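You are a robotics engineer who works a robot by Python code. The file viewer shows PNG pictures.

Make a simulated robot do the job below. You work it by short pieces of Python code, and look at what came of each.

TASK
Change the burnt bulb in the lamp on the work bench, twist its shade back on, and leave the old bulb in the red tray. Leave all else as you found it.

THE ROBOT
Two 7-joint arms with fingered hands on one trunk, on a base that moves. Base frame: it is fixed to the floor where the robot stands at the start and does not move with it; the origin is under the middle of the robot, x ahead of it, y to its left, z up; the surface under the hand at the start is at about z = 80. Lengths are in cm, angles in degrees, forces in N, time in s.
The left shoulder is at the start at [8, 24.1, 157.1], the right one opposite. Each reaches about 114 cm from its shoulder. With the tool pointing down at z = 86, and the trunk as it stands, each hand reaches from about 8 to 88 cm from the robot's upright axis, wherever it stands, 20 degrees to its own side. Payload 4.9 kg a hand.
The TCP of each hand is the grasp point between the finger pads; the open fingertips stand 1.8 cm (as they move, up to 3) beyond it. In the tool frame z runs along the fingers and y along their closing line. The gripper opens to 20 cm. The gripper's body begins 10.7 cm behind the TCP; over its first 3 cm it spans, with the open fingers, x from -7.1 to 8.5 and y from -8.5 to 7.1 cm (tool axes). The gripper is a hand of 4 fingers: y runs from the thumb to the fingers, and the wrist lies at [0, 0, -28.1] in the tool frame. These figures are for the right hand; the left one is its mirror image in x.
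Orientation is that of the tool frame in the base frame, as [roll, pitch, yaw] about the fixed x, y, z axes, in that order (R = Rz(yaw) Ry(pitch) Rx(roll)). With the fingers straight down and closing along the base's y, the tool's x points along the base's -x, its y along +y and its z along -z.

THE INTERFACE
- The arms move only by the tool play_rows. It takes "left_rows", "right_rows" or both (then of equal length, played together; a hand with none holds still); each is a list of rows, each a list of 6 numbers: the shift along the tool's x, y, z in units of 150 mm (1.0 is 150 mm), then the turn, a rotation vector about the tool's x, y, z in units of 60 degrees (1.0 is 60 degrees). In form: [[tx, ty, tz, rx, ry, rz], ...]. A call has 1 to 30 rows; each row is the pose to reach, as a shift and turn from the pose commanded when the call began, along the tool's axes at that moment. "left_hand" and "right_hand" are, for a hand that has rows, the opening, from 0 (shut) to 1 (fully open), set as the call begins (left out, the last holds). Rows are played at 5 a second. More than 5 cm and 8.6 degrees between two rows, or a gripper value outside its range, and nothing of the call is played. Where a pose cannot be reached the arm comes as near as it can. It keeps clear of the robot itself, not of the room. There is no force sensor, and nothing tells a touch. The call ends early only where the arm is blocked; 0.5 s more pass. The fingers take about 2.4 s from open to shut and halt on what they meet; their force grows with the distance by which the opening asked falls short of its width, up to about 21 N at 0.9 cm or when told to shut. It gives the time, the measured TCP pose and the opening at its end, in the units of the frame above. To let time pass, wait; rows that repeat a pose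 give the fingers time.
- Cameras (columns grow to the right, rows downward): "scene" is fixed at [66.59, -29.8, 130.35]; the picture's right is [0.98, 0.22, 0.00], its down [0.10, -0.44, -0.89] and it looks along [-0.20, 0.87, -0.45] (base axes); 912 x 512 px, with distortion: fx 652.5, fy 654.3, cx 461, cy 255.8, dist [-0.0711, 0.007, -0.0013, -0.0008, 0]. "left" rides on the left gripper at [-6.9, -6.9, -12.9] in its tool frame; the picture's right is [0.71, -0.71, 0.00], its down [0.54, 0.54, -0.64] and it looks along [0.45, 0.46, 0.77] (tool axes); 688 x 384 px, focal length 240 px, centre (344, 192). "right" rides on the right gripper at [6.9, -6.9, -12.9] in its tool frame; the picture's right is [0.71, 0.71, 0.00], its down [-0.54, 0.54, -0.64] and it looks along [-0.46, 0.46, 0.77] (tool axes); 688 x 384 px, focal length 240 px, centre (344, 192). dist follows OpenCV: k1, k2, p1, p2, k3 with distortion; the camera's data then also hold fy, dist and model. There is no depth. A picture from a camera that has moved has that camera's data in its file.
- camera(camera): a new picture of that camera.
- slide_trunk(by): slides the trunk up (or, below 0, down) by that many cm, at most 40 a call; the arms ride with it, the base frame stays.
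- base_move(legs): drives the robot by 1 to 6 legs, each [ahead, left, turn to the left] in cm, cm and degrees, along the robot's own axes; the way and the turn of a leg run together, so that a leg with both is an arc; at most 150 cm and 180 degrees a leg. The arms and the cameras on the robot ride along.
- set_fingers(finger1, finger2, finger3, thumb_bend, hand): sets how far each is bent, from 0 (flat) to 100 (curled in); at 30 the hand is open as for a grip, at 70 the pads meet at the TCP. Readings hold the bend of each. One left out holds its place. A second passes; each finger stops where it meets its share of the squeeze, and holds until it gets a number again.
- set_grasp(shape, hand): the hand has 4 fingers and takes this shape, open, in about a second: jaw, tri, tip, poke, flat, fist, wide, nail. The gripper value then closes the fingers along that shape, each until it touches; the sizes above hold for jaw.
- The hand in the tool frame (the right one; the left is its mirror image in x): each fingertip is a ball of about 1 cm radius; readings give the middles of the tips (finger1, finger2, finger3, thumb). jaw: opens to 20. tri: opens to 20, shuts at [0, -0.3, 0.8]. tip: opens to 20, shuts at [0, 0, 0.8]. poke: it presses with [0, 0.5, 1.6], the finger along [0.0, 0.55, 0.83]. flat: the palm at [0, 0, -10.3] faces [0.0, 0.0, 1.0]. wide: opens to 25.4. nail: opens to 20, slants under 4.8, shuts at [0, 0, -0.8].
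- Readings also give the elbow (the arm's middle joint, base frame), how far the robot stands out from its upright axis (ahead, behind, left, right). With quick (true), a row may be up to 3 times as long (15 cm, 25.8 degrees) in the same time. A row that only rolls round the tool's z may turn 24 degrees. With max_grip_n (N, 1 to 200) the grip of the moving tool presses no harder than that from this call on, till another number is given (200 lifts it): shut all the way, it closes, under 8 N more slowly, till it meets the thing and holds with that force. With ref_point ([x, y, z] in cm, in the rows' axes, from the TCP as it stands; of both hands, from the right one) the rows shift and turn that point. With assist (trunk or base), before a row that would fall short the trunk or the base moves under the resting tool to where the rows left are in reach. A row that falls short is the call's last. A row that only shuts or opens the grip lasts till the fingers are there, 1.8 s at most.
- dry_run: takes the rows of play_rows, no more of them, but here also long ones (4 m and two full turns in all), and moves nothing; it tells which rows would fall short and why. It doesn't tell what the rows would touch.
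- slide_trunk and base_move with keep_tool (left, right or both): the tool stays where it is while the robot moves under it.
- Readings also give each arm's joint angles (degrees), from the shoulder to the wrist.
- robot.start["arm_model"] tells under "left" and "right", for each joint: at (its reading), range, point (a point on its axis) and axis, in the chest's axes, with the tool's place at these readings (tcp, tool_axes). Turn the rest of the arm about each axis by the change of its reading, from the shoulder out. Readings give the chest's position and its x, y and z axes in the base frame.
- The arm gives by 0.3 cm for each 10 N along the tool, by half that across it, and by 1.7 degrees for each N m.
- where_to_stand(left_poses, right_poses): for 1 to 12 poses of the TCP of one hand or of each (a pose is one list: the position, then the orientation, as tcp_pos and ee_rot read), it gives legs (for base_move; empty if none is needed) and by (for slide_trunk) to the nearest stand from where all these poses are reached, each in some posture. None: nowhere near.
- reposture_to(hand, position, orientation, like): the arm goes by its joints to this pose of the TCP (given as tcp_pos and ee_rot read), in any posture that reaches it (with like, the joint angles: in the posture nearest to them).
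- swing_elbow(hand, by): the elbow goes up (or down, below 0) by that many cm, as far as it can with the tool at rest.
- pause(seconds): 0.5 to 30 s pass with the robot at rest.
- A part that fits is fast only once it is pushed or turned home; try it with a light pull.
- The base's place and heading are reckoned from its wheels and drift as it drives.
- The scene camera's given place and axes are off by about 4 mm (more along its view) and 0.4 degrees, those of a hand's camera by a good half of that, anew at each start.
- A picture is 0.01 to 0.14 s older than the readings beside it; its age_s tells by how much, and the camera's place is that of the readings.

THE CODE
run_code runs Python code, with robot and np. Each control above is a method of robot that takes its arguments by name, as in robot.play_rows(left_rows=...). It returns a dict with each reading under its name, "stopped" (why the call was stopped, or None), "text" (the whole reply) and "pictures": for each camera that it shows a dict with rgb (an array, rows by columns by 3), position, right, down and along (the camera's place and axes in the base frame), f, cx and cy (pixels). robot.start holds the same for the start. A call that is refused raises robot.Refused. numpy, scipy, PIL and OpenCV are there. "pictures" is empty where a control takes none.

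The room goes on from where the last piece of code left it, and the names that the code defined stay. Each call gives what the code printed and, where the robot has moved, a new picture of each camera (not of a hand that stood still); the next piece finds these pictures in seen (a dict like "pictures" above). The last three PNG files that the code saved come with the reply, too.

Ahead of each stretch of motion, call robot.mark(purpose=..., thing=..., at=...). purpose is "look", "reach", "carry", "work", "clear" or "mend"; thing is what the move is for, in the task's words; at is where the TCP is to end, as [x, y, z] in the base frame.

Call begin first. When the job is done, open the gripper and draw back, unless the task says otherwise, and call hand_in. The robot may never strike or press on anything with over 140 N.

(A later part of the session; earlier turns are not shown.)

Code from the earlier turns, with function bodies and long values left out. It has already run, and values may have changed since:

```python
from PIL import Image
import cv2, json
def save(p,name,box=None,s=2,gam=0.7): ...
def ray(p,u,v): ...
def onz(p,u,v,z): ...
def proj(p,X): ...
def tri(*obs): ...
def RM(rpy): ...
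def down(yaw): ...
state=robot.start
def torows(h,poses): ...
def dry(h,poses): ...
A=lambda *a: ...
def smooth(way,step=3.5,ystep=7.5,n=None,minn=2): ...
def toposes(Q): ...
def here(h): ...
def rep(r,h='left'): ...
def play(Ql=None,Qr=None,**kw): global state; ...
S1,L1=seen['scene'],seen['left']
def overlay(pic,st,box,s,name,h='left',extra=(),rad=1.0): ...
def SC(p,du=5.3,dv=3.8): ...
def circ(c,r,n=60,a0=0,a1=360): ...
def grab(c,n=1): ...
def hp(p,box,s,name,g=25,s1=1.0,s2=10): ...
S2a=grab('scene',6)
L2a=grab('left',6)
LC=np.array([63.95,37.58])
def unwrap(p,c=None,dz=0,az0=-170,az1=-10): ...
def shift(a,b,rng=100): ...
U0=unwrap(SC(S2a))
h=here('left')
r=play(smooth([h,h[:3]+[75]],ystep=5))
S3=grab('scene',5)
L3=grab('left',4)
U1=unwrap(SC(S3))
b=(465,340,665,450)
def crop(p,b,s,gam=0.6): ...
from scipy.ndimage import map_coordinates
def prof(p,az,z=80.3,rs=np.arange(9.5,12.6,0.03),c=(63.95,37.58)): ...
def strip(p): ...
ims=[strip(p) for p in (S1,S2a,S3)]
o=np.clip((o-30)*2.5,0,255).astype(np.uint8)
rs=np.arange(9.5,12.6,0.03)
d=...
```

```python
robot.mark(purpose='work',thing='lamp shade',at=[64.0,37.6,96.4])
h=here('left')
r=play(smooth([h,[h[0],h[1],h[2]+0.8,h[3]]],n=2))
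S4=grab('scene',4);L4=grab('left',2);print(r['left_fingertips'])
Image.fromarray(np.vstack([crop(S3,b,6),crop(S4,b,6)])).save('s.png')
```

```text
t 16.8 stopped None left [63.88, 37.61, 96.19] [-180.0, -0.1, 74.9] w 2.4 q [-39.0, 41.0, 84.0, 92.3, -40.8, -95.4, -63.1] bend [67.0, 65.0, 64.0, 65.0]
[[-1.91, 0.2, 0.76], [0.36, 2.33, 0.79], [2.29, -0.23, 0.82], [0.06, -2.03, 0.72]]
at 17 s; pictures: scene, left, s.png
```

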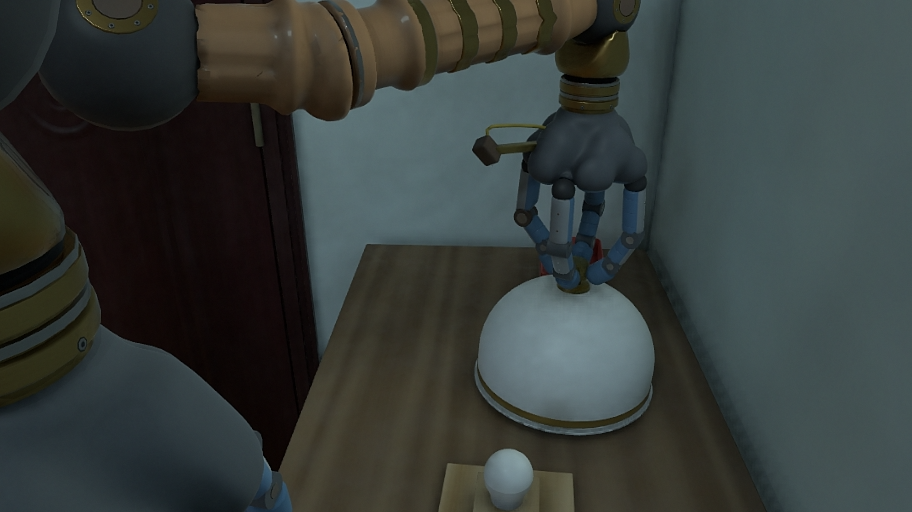

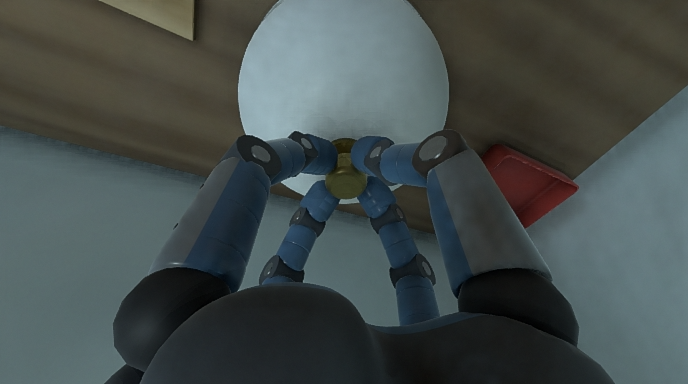

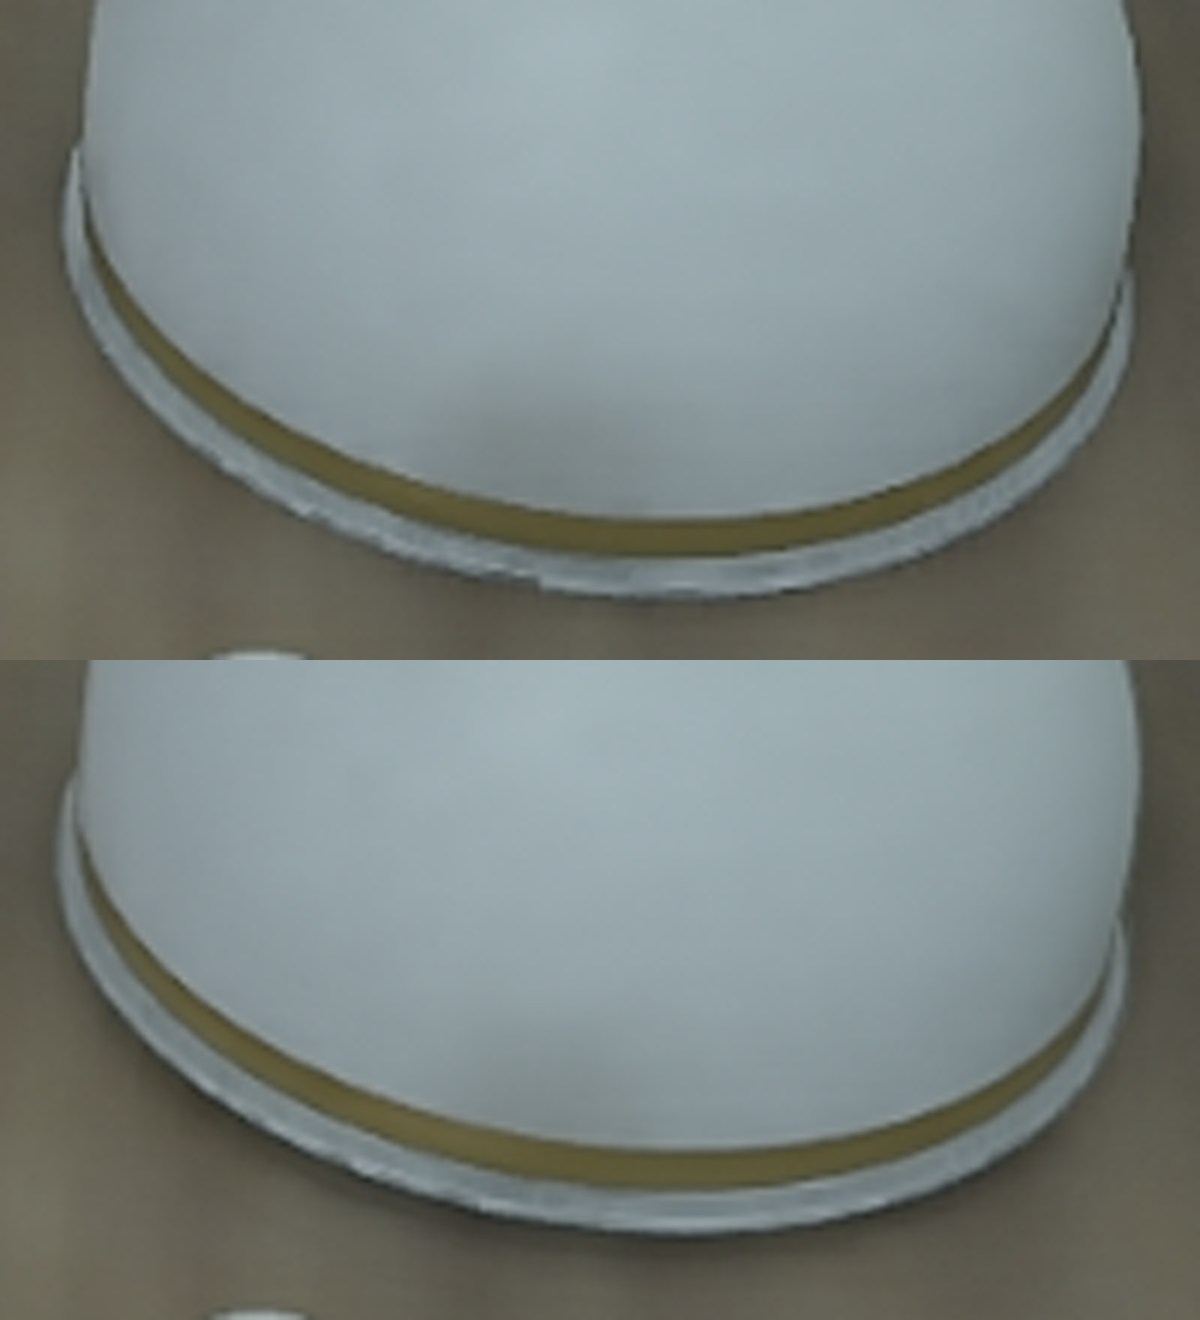

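```python
def edges(p,z=80.3):
    rs=np.arange(8.0,12.6,0.02);out=[]
    for a0 in(-135,-90,-45):
        g=np.mean([prof(p,a,z,rs)[:,2] for a in np.arange(a0-8,a0+8,0.5)],0);d=np.gradient(g)
        def pk(sign,lo,hi):
            e=sign*d.copy();e[(rs<lo)|(rs>hi)]=0;i=np.argmax(e);w=(sign*d)[i-8:i+9].clip(0);return w@rs[i-8:i+9]/w.sum()
        out.append([pk(-1,8.2,10.1),pk(1,8.5,10.8),pk(-1,10.5,12)])
    return np.array(out)
def twist(r):
    T=np.array(r['left_fingertips']);a=np.degrees(np.arctan2(T[:,1],T[:,0]))-[180,90,0,-90];return (a+180)%360-180
for p in(S2a,S3):print(edges(p).ravel())
robot.mark(purpose='work',thing='lamp shade',at=[64.0,37.6,95.7])
h=here('left')
r=play(smooth([h,[h[0],h[1],95.42,75]],n=2))
S5=grab('scene',2);print(edges(S5).ravel(),twist(r))
h=here('left')
r=play(smooth([h,[h[0],h[1],95.48,100]],ystep=6))
S6=grab('scene',3);print(edges(S6).ravel(),twist(r))
Image.fromarray(np.vstack([crop(S5,b,6),crop(S6,b,6)])).save('s.png')
```

```text
[ 9.5  10.35 11.03  9.04 10.23 11.08  9.5  10.37 11.1 ]
[ 9.48 10.32 11.07  8.96 10.14 11.09  9.38 10.28 11.07]
t 17.7 stopped None left [63.81, 37.42, 95.91] [-179.9, -0.3, 75.0] w 2.45 q [-39.1, 40.7, 84.1, 91.8, -40.5, -94.9, -62.6] bend [66.0, 65.0, 65.0, 65.0]
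[ 9.36 10.26 11.06  8.76  9.94 10.96  9.17 10.1  10.93] [-4.33 -5.88 -1.74  1.69]
t 19.5 stopped None left [64.0, 37.57, 95.85] [-180.0, 0.0, 99.7] w 2.44 q [-39.1, 45.6, 89.2, 91.6, -45.4, -91.6, -41.7] bend [66.0, 65.0, 66.0, 65.0]
[ 9.32 10.17 10.96  8.8   9.96 11.04  9.29 10.2  11.09] [ 0.55  2.41 -1.33  1.69]
at 19 s; pictures: scene, left, s.png
```

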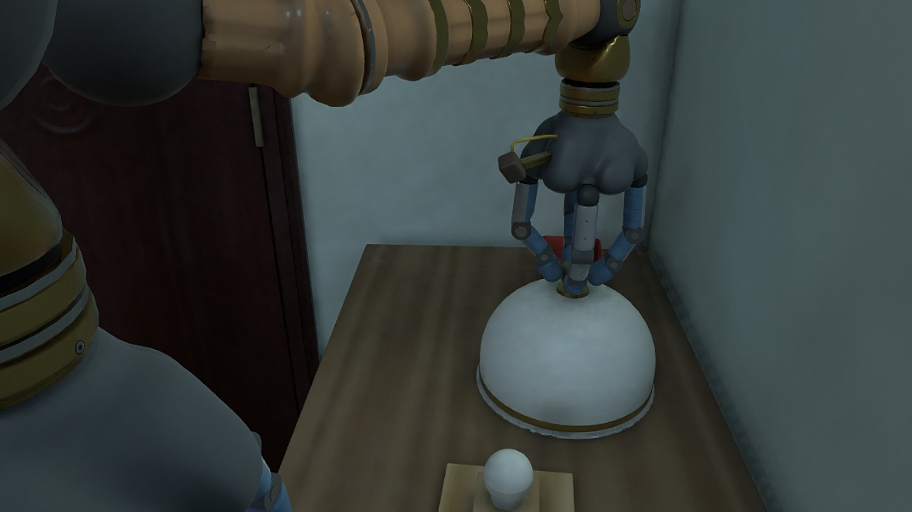

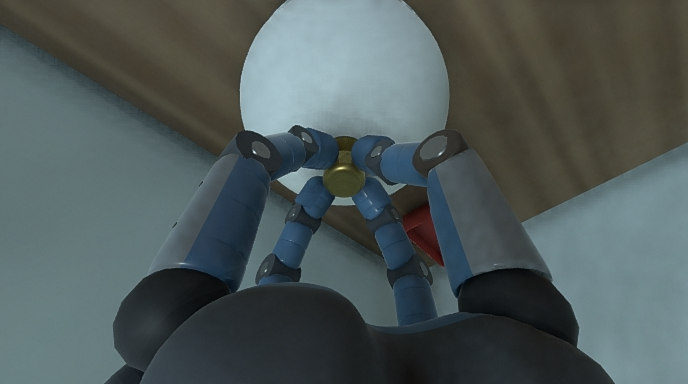

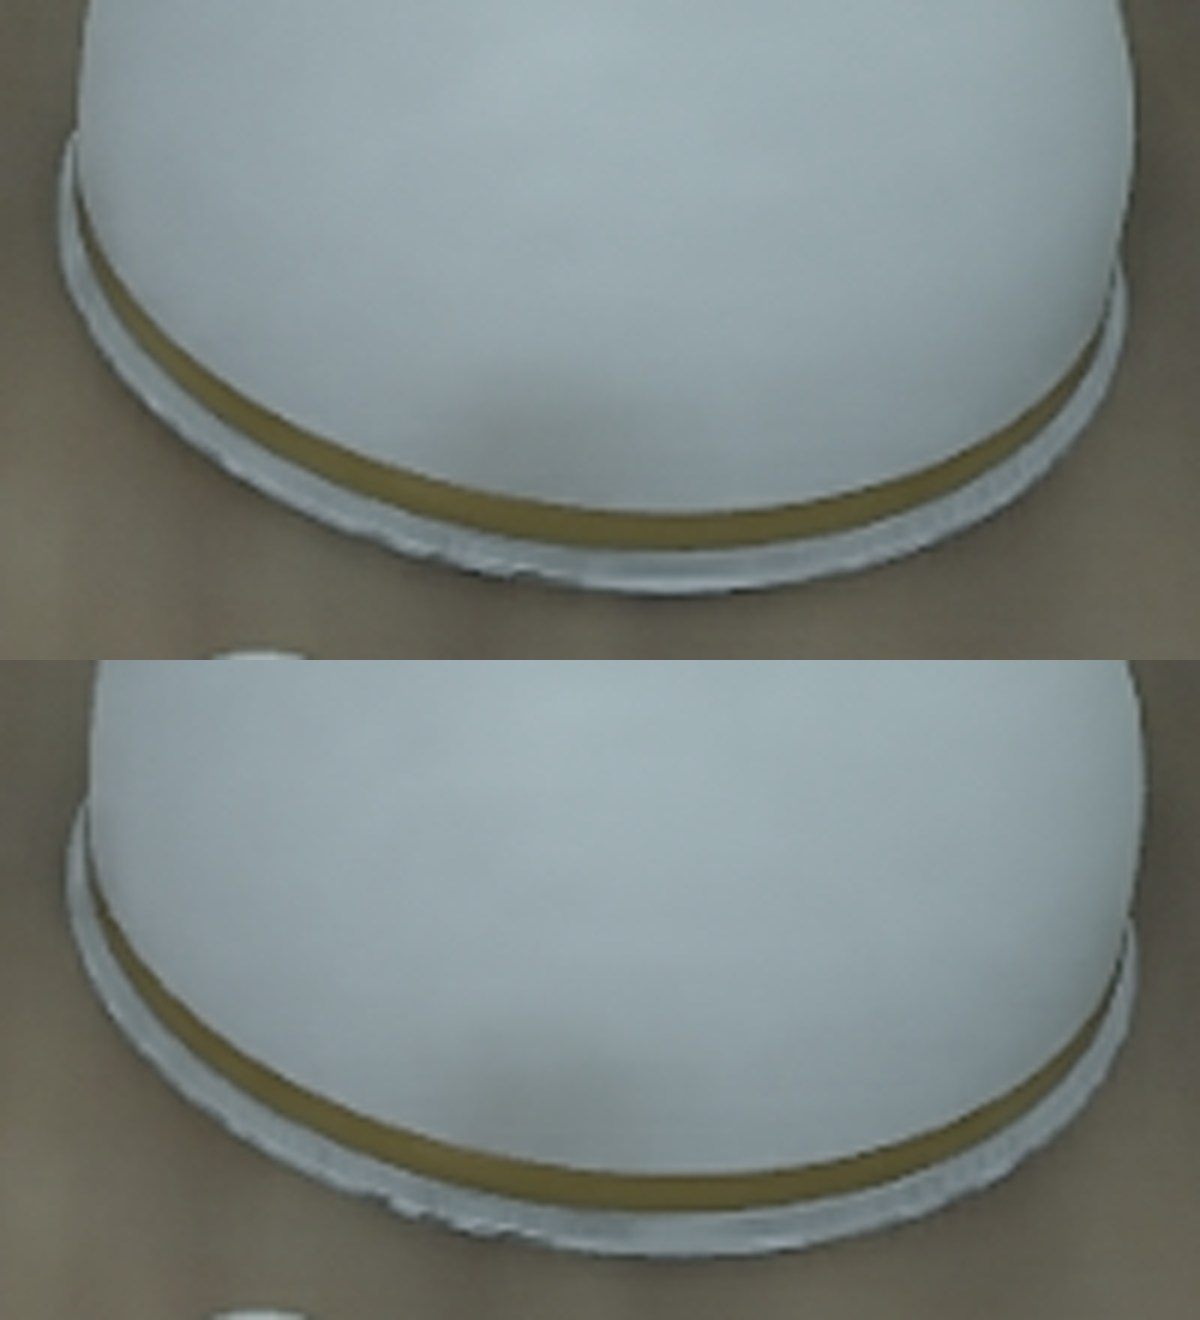

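```python
h=here('left')
r=play(smooth([h,[h[0],h[1],95.62,140]],ystep=7))
S7=grab('scene',3);e=edges(S7);print(e.ravel(),e[:,2]-e[:,1],twist(r))
Image.fromarray(np.vstack([crop(S6,b,6),crop(S7,b,6)])).save('s.png')
```

```text
t 21.3 stopped None left [64.09, 37.59, 96.04] [179.8, 0.2, 140.1] w 2.45 q [-38.7, 52.6, 96.3, 91.8, -51.8, -85.9, -6.6] bend [66.0, 65.0, 65.0, 65.0]
[ 8.99  9.93 10.95  8.44  9.61 11.04  9.18  9.96 11.11] [1.02 1.43 1.15] [ 0.   -0.26 -0.27  1.69]
at 21 s; pictures: scene, left, s.png
```

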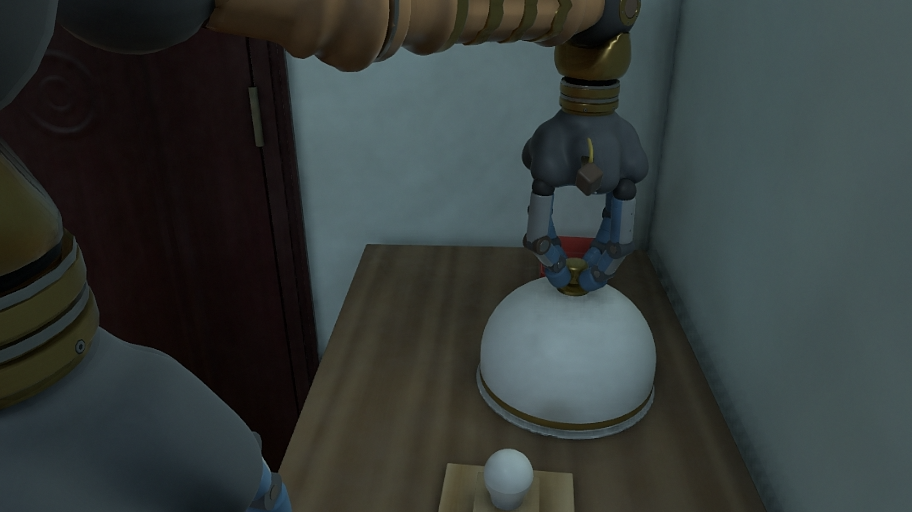

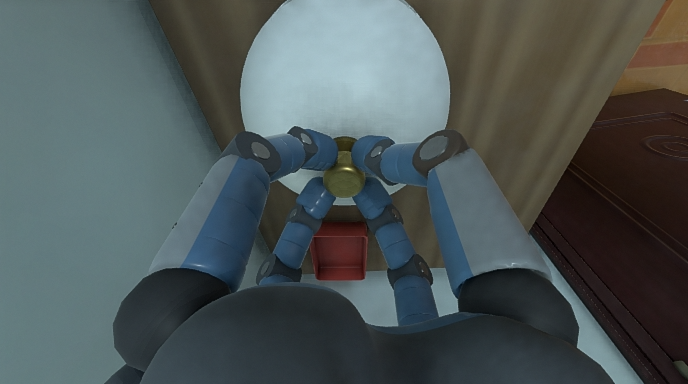

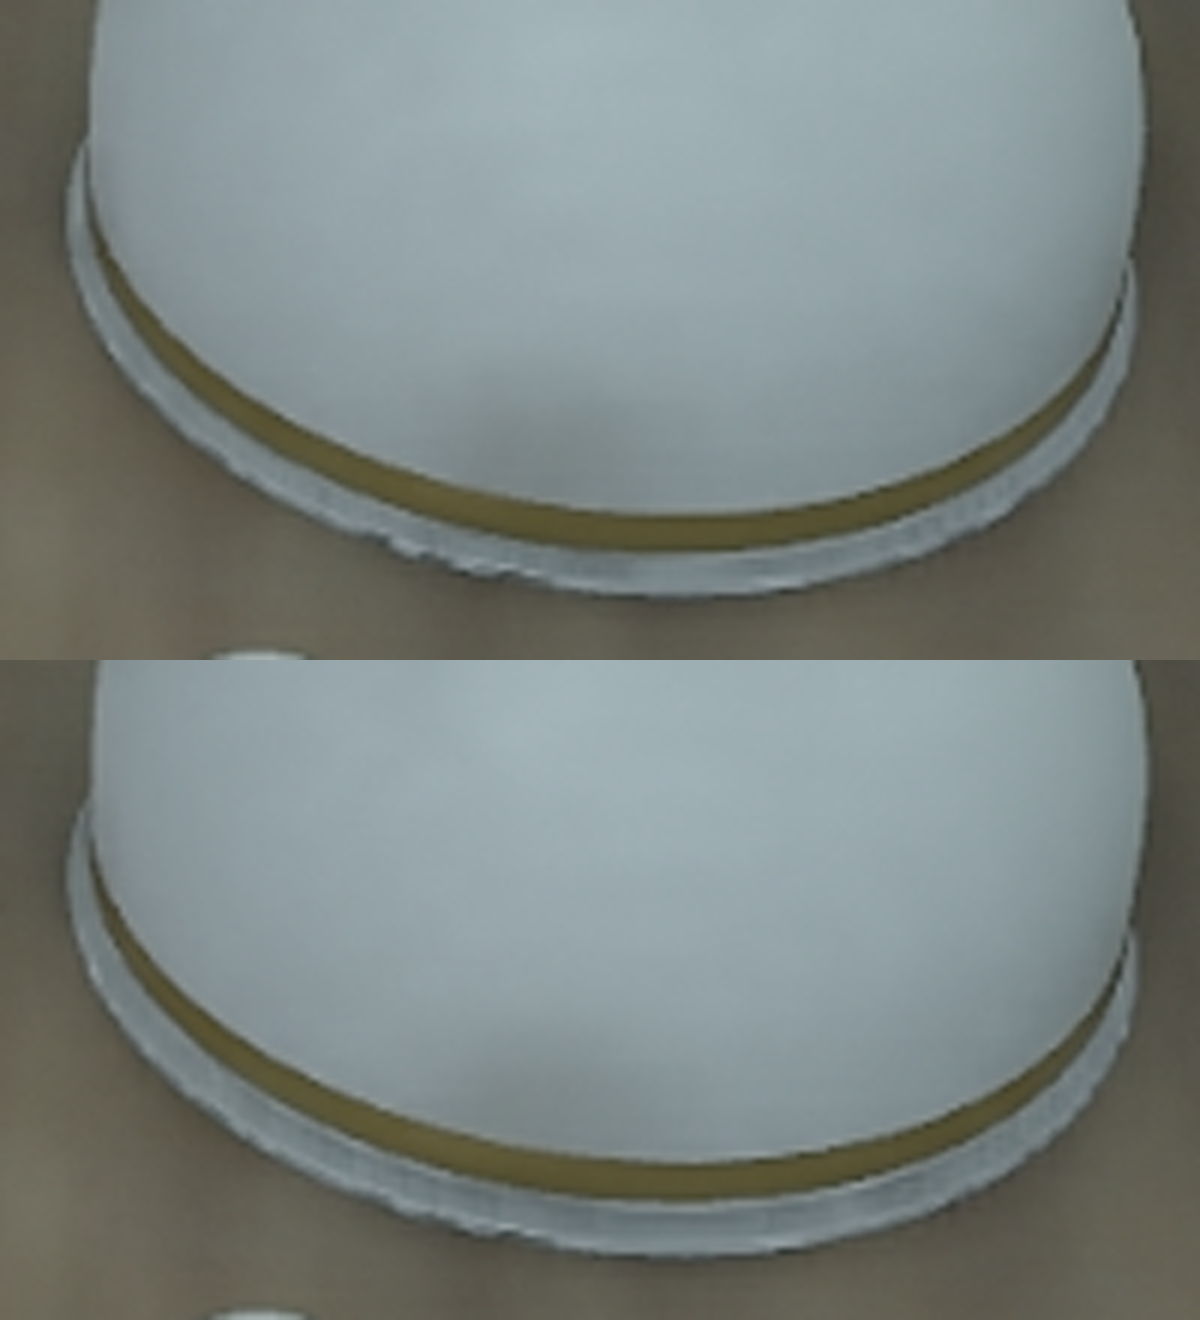

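```python
robot.mark(purpose='carry',thing='lamp shade',at=[64.0,37.6,97.5])
h=here('left')
r=play(smooth([h,[h[0],h[1],97.1,140]],n=3))
S8=grab('scene',2);print(twist(r))
Image.fromarray(np.vstack([crop(S7,b,6),crop(S8,b,6)])).save('s.png')
```

```text
t 22.2 stopped None left [63.82, 37.63, 97.4] [179.9, 0.2, 140.1] w 2.45 q [-39.0, 53.1, 95.7, 93.5, -52.4, -87.4, -7.1] bend [66.0, 65.0, 65.0, 65.0]
[-3.74 -5.76 -3.41  1.69]
at 22 s; pictures: scene, left, s.png
```

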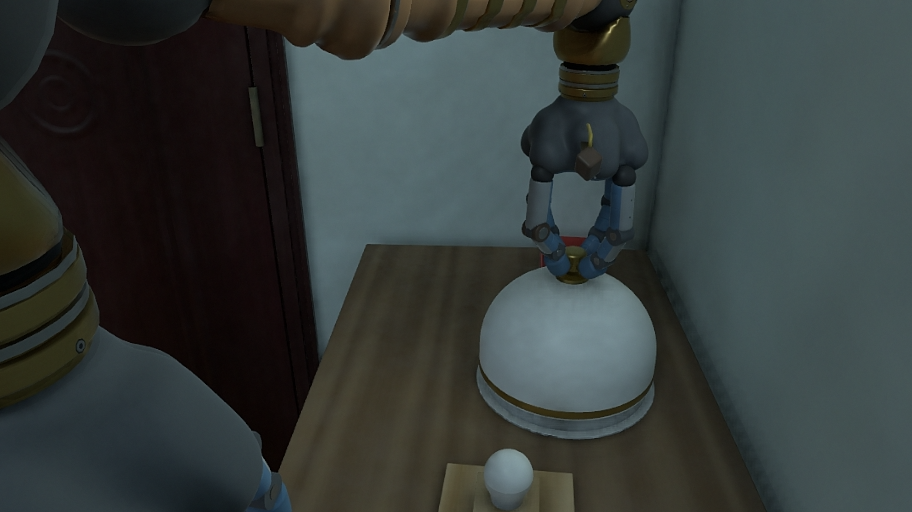

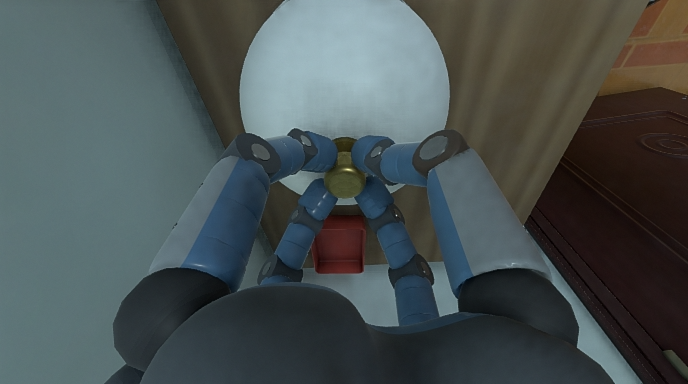

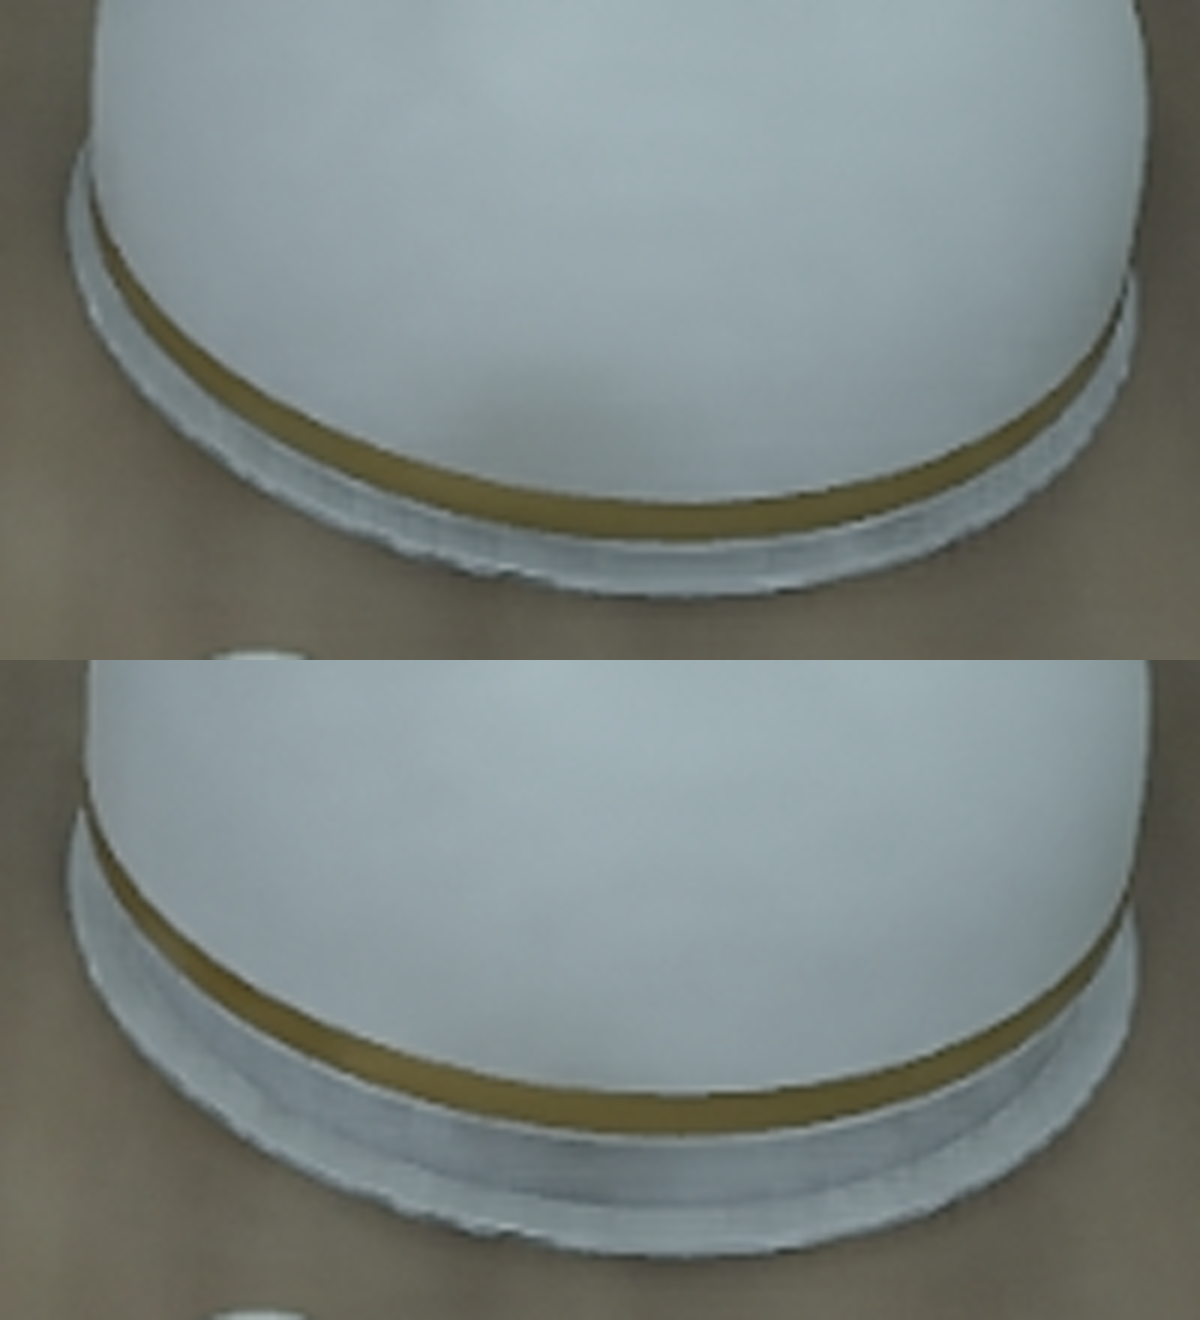

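```python
h=here('left')
Q=smooth([h,[h[0],h[1],108,140]],step=2.5)
print(dry('left',toposes(Q)+[(A(42.5,52,108),down(140)),(A(42.5,52,95),down(140))]))
robot.mark(purpose='carry',thing='lamp shade',at=[64.0,37.6,108])
r=play(Q);print(r['left_elbow'])
S9=grab('scene',3)
save(S9,'s.png',(460,260,680,450),6,0.6)
```

```text
every row is in reach
left fingertips at the last pose, as now bent (base frame): [[44.1, 50.8, 94.4], [43.8, 53.9, 94.4], [40.7, 53.3, 94.4], [41.2, 50.5, 94.5]]
t 23.9 stopped None left [63.69, 37.45, 108.34] [179.9, 0.2, 140.1] w 2.44 q [-39.3, 58.7, 89.8, 102.4, -58.9, -96.4, -11.1] bend [66.0, 65.0, 65.0, 65.0]
[40.11, 2.94, 133.87]
at 24 s; pictures: scene, left, s.png
```

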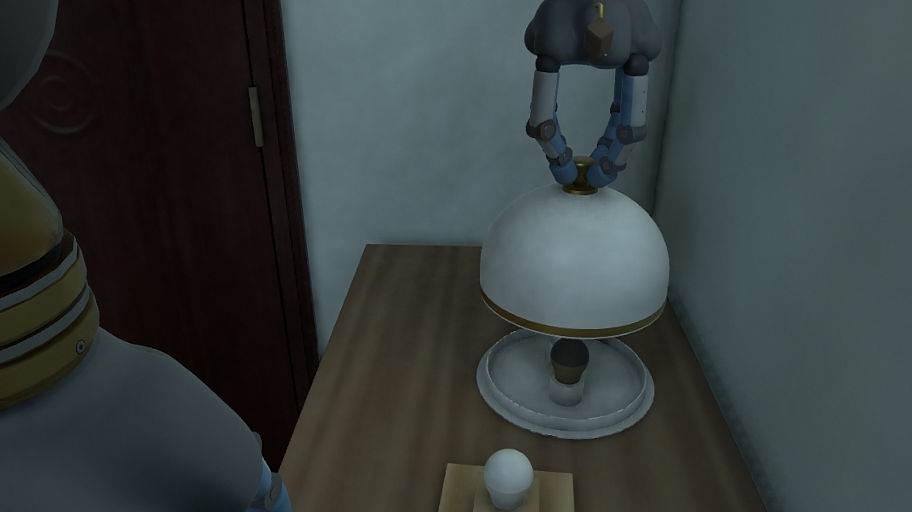

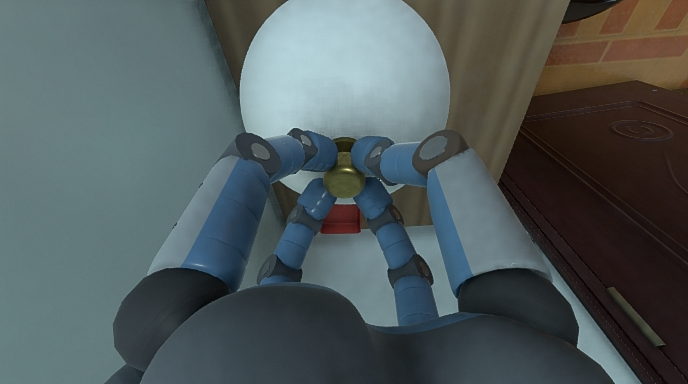

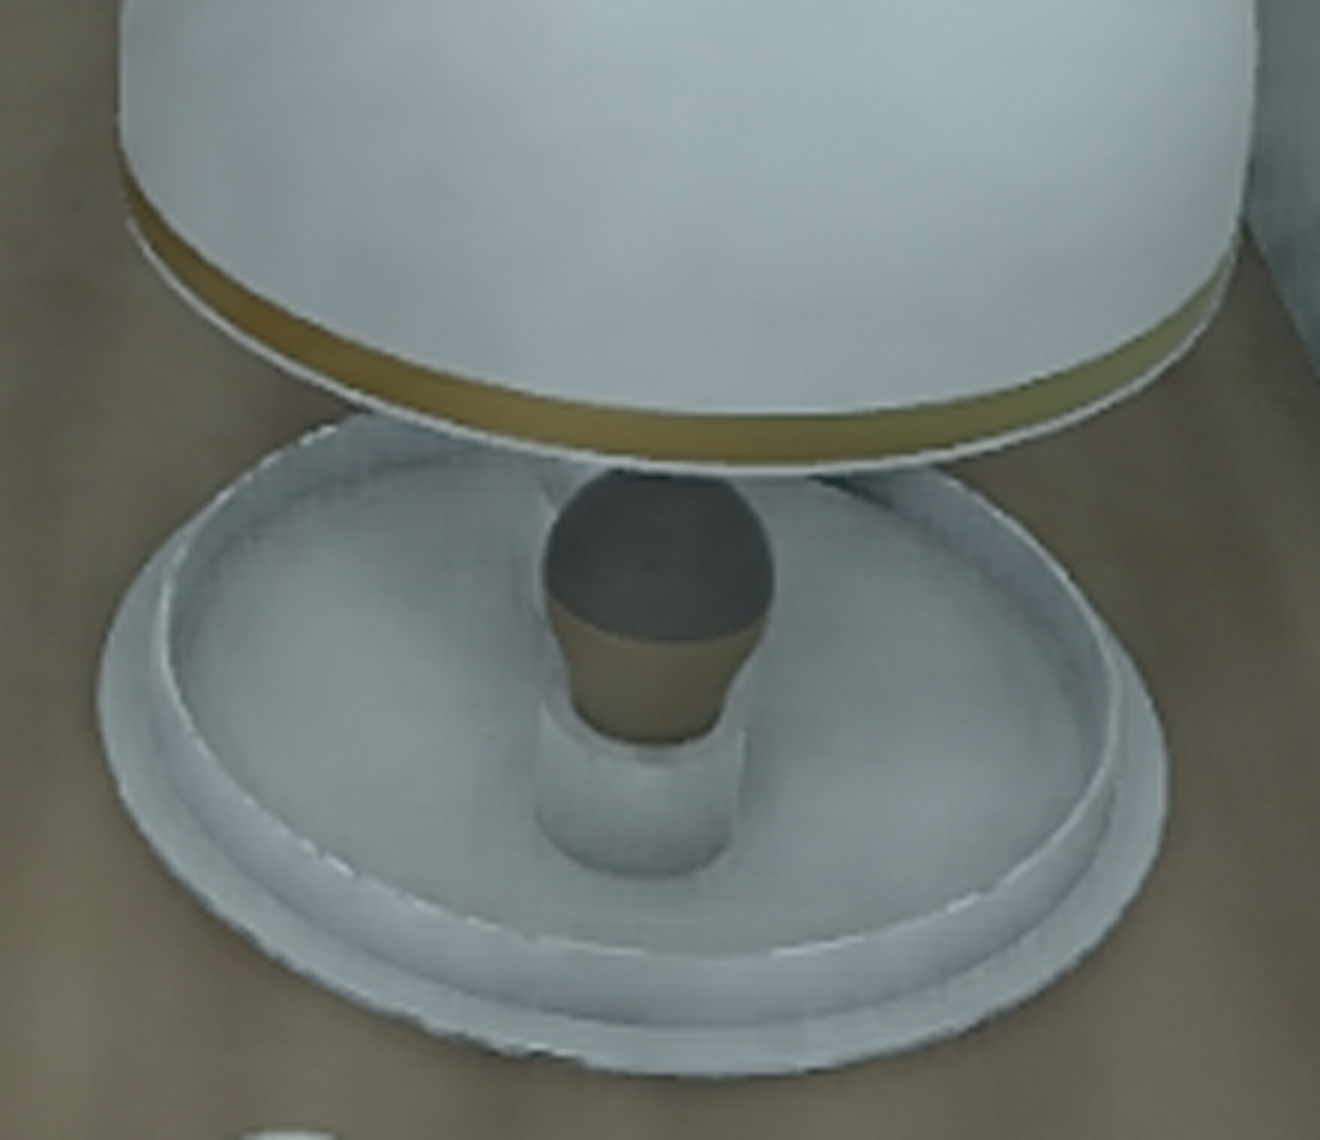

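```python
h=here('left')
Q=smooth([h,[50,47,107.5,140],[43.2,51.6,103,140],[42.5,52,98,140],[42.5,52,95.7,140]],step=2.6)
print(len(Q),dry('left',toposes(Q)))
robot.mark(purpose='carry',thing='lamp shade',at=[42.5,52,95.3])
r=play(Q);print(r['left_elbow'],twist(r))
S10=grab('scene',3);L10=grab('left',2)
save(S10,'s.png',(320,200,680,450),4,0.6)
```

```text
14 every row is in reach
left fingertips at the last pose, as now bent (base frame): [[44.1, 50.7, 95.1], [43.9, 53.8, 95.1], [40.8, 53.4, 95.1], [41.2, 50.5, 95.2]]
t 27.1 stopped None left [42.29, 52.04, 96.05] [179.9, -0.1, 140.0] w 2.42 q [-31.3, 47.6, 109.4, 112.3, -43.9, -91.4, -37.8] bend [66.0, 65.0, 65.0, 65.0]
[37.33, 10.87, 126.12] [-2.19 -0.25  2.08  1.69]
at 27 s; pictures: scene, left, s.png
```

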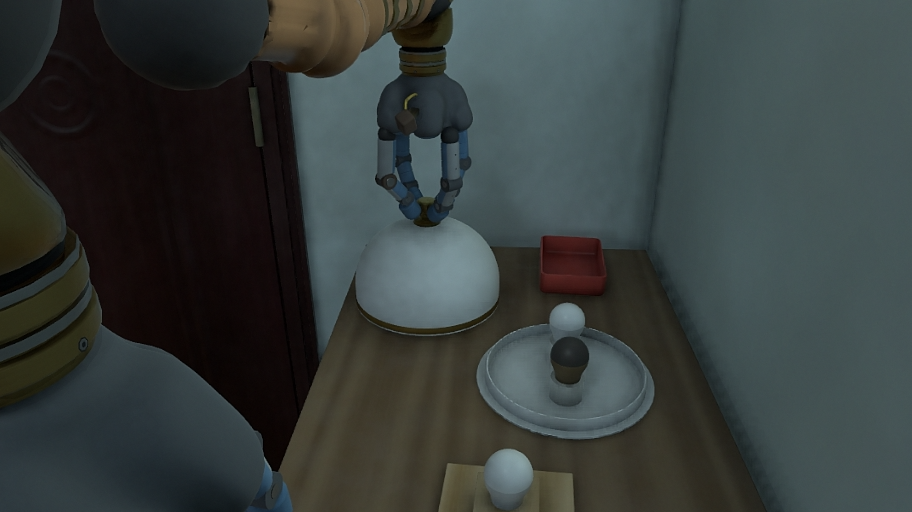

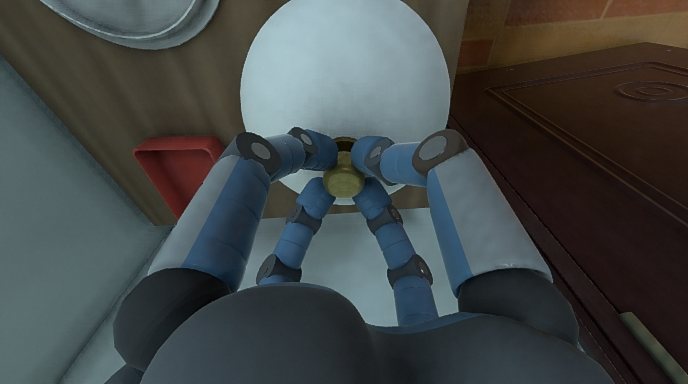

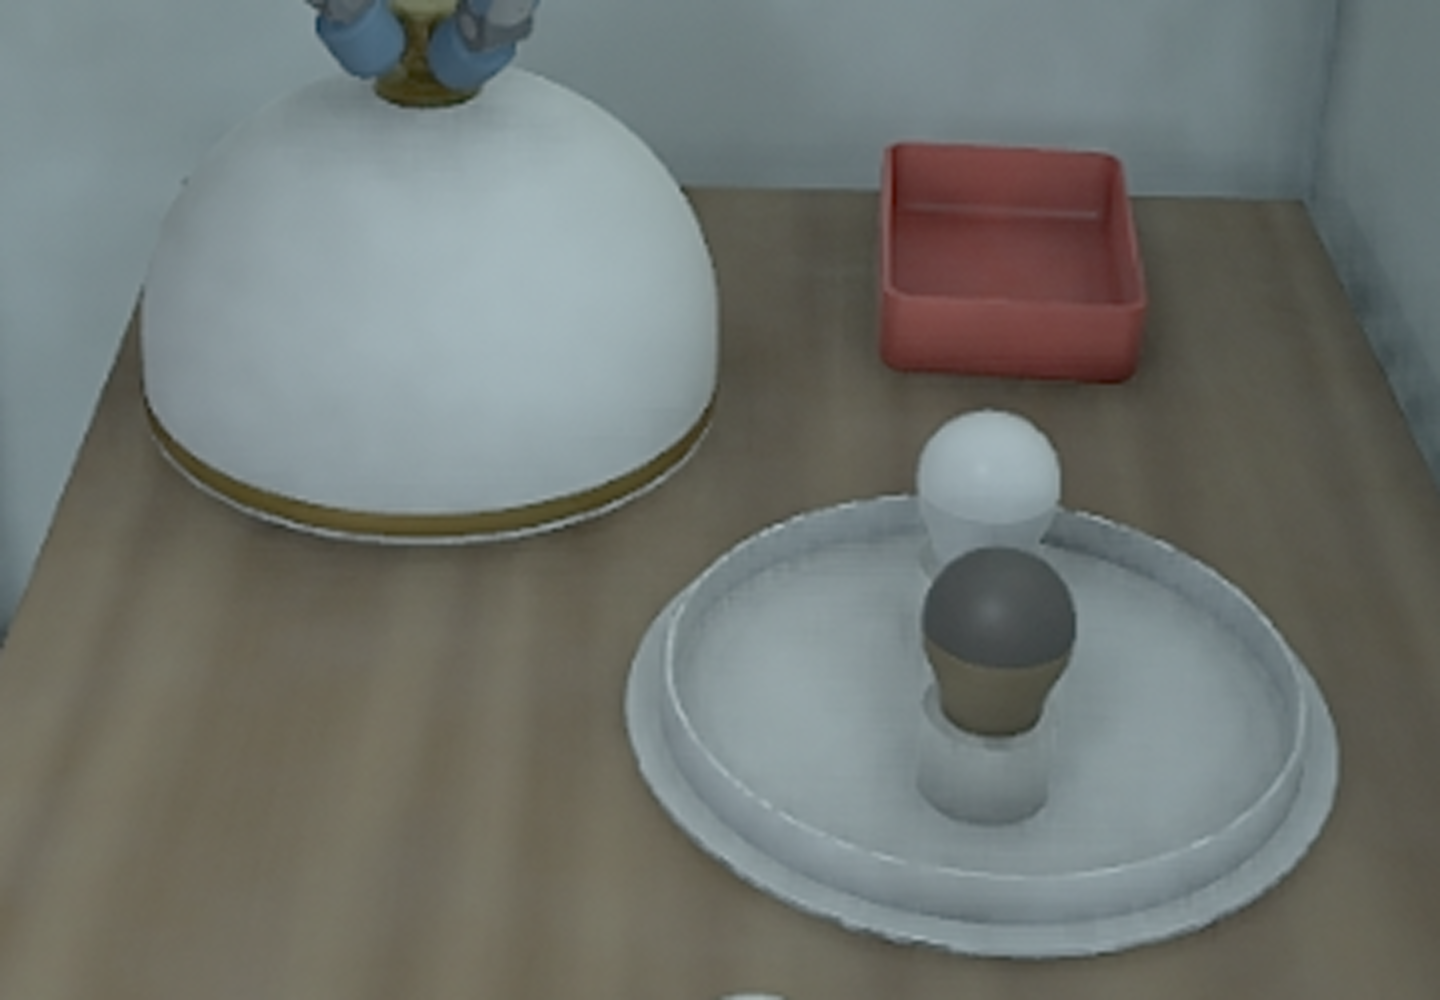

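```python
h=here('left')
r=play(smooth([h,[42.5,52,94.7,140]],n=3));print(twist(r))
S11=grab('scene',3)
Image.fromarray(np.vstack([crop(S10,(340,270,520,350),7),crop(S11,(340,270,520,350),7)])).save('s.png')
S10c=SC(S10)
def sph(p,u,v,rpx,R):
    o,d=ray(p,u,v);return o+d*(R*p['f']/rpx)/(d@p['along'])
for z in (86,86.5,87,87.5): print(z,onz(S10c,320+1000/4,200+624/4,z),onz(S10c,320+989/4,200+481/4,z))
print('socket foot',onz(S10c,320+983/4,200+780/4,80.6))
```

```text
t 28.2 stopped None left [42.46, 51.99, 95.22] [179.5, 0.0, 140.1] w 2.46 q [-31.4, 47.2, 109.8, 111.3, -43.4, -90.5, -37.3] bend [66.0, 65.0, 65.0, 65.0]
[-2.19 -0.25  2.08  1.69]
86 [64.51 34.36 86.  ] [63.5  42.21 86.  ]
86.5 [64.53 33.64 86.5 ] [63.53 41.39 86.5 ]
87 [64.55 32.91 87.  ] [63.57 40.58 87.  ]
87.5 [64.58 32.19 87.5 ] [63.6  39.77 87.5 ]
socket foot [64.44 33.91 80.6 ]
at 28 s; pictures: scene, left, s.png
```

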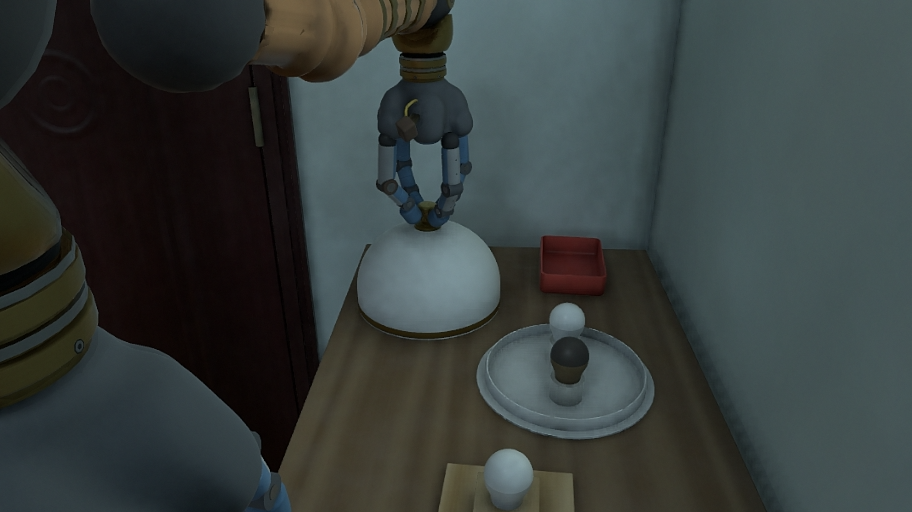

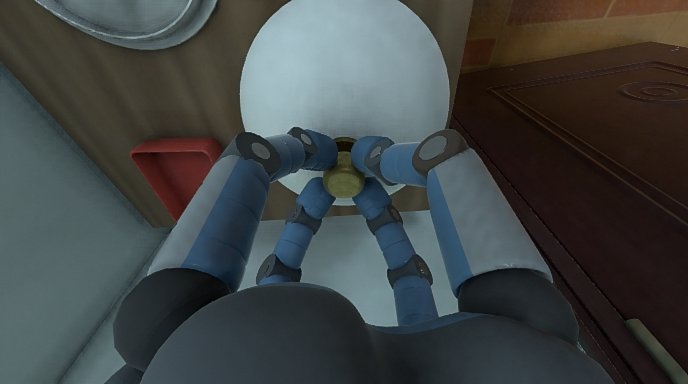

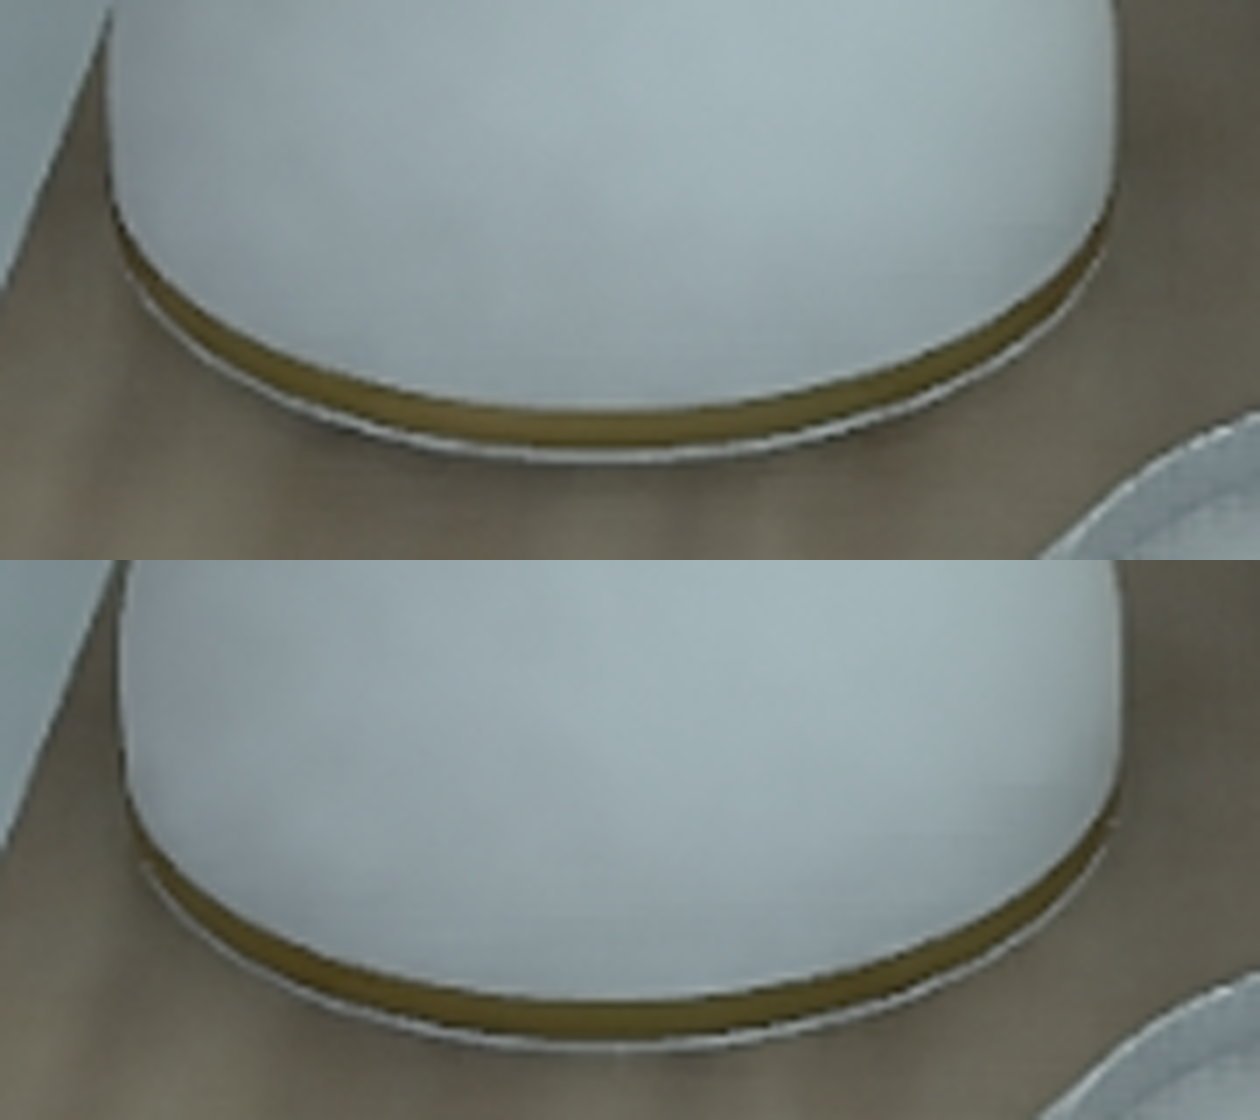

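```python
shade_rest=dict(cmd=here('left'),meas=state['left_tcp_pos'])
h=here('left')
robot.mark(purpose='clear',thing='lamp shade',at=[42.5,52,99.5])
r=play(np.array([h]),left_hand=0.3)
Q=smooth([h,[42.6,51.9,99,132],[50,46,100.5,80],[62,35.8,97.5,-5],[64.5,33.7,93.5,-37.6]],step=2.5,ystep=7.7)
print(len(Q),dry('left',toposes(Q)))
robot.mark(purpose='reach',thing='burnt bulb',at=[64.5,33.7,93.8])
r=play(Q);print(r['text'])
S12=grab('scene',3);L12=grab('left',2);st12=state
overlay(SC(S12),state,(500,220,650,420),6,'s.png')
overlay(L12,state,(260,20,430,220),6,'l.png')
```

```text
t 29.6 stopped None left [42.5, 52.04, 94.86] [179.8, -0.1, 140.0] w 6.04 q [-31.5, 47.1, 110.0, 111.1, -43.3, -90.3, -37.2] bend [58.0, 58.0, 58.0, 58.0]
25 every row is in reach
left fingertips at the last pose, as now bent (base frame): [[61.3, 36.1, 93.0], [62.0, 30.5, 93.0], [67.6, 31.2, 93.0], [66.8, 36.8, 93.0]]
t 35.0 stopped None left [64.29, 33.73, 93.7] [-179.8, 0.0, -37.5] w 6.0 q [-34.8, 24.9, 61.3, 90.0, -22.0, -101.4, -156.3] bend [58.0, 58.0, 58.0, 58.0]
t: 35.0
left_tcp_pos: [64.29, 33.73, 93.7]
left_ee_rot: [-179.8, 0.0, -37.5]
left_width: 6.0
left_shape: jaw
left_bend: [58.0, 58.0, 58.0, 58.0]
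left_fingertips: [[-4.04, 0.04, 0.77], [-0.01, 3.98, 0.78], [4.06, -0.03, 0.78], [-0.05, -3.97, 0.73]]
left_joint angles: [-34.8, 24.9, 61.3, 90.0, -22.0, -101.4, -156.3]
left_elbow: [26.77, 15.39, 117.4]
right_tcp_pos: [49.95, -18.13, 101.93]
right_ee_rot: [179.7, 0.0, 180.0]
right_width: 20.0
right_shape: jaw
right_bend: [30.0, 30.0, 30.0, 30.0]
right_fingertips: [[10.95, 0.0, 0.82], [0.05, 10.92, 0.79], [-10.97, 0.02, 0.81], [0.07, -10.98, 0.7]]
right_joint angles: [67.5, 40.7, -103.3, 120.8, 41.1, -104.7, -37.4]
right_elbow: [22.71, -48.8, 122.61]
left joints allow a turn about the tool's z of: [20.0, -360.0]
trunk travel left (down, up): [-58.9, 25.1]
robot x, y, heading: [-0.25, 0.01, -0.0]
stands out: [72.2, 30.0, 46.4, 57.8]
chest position: [0.65, -0.07, 157.14]
chest axes: [[1.0, 0.0, -0.0037], [0.0, 1.0, 0.0005], [0.0037, -0.0005, 1.0]]
at 35 s; pictures: scene, left, s.png, l.png
```

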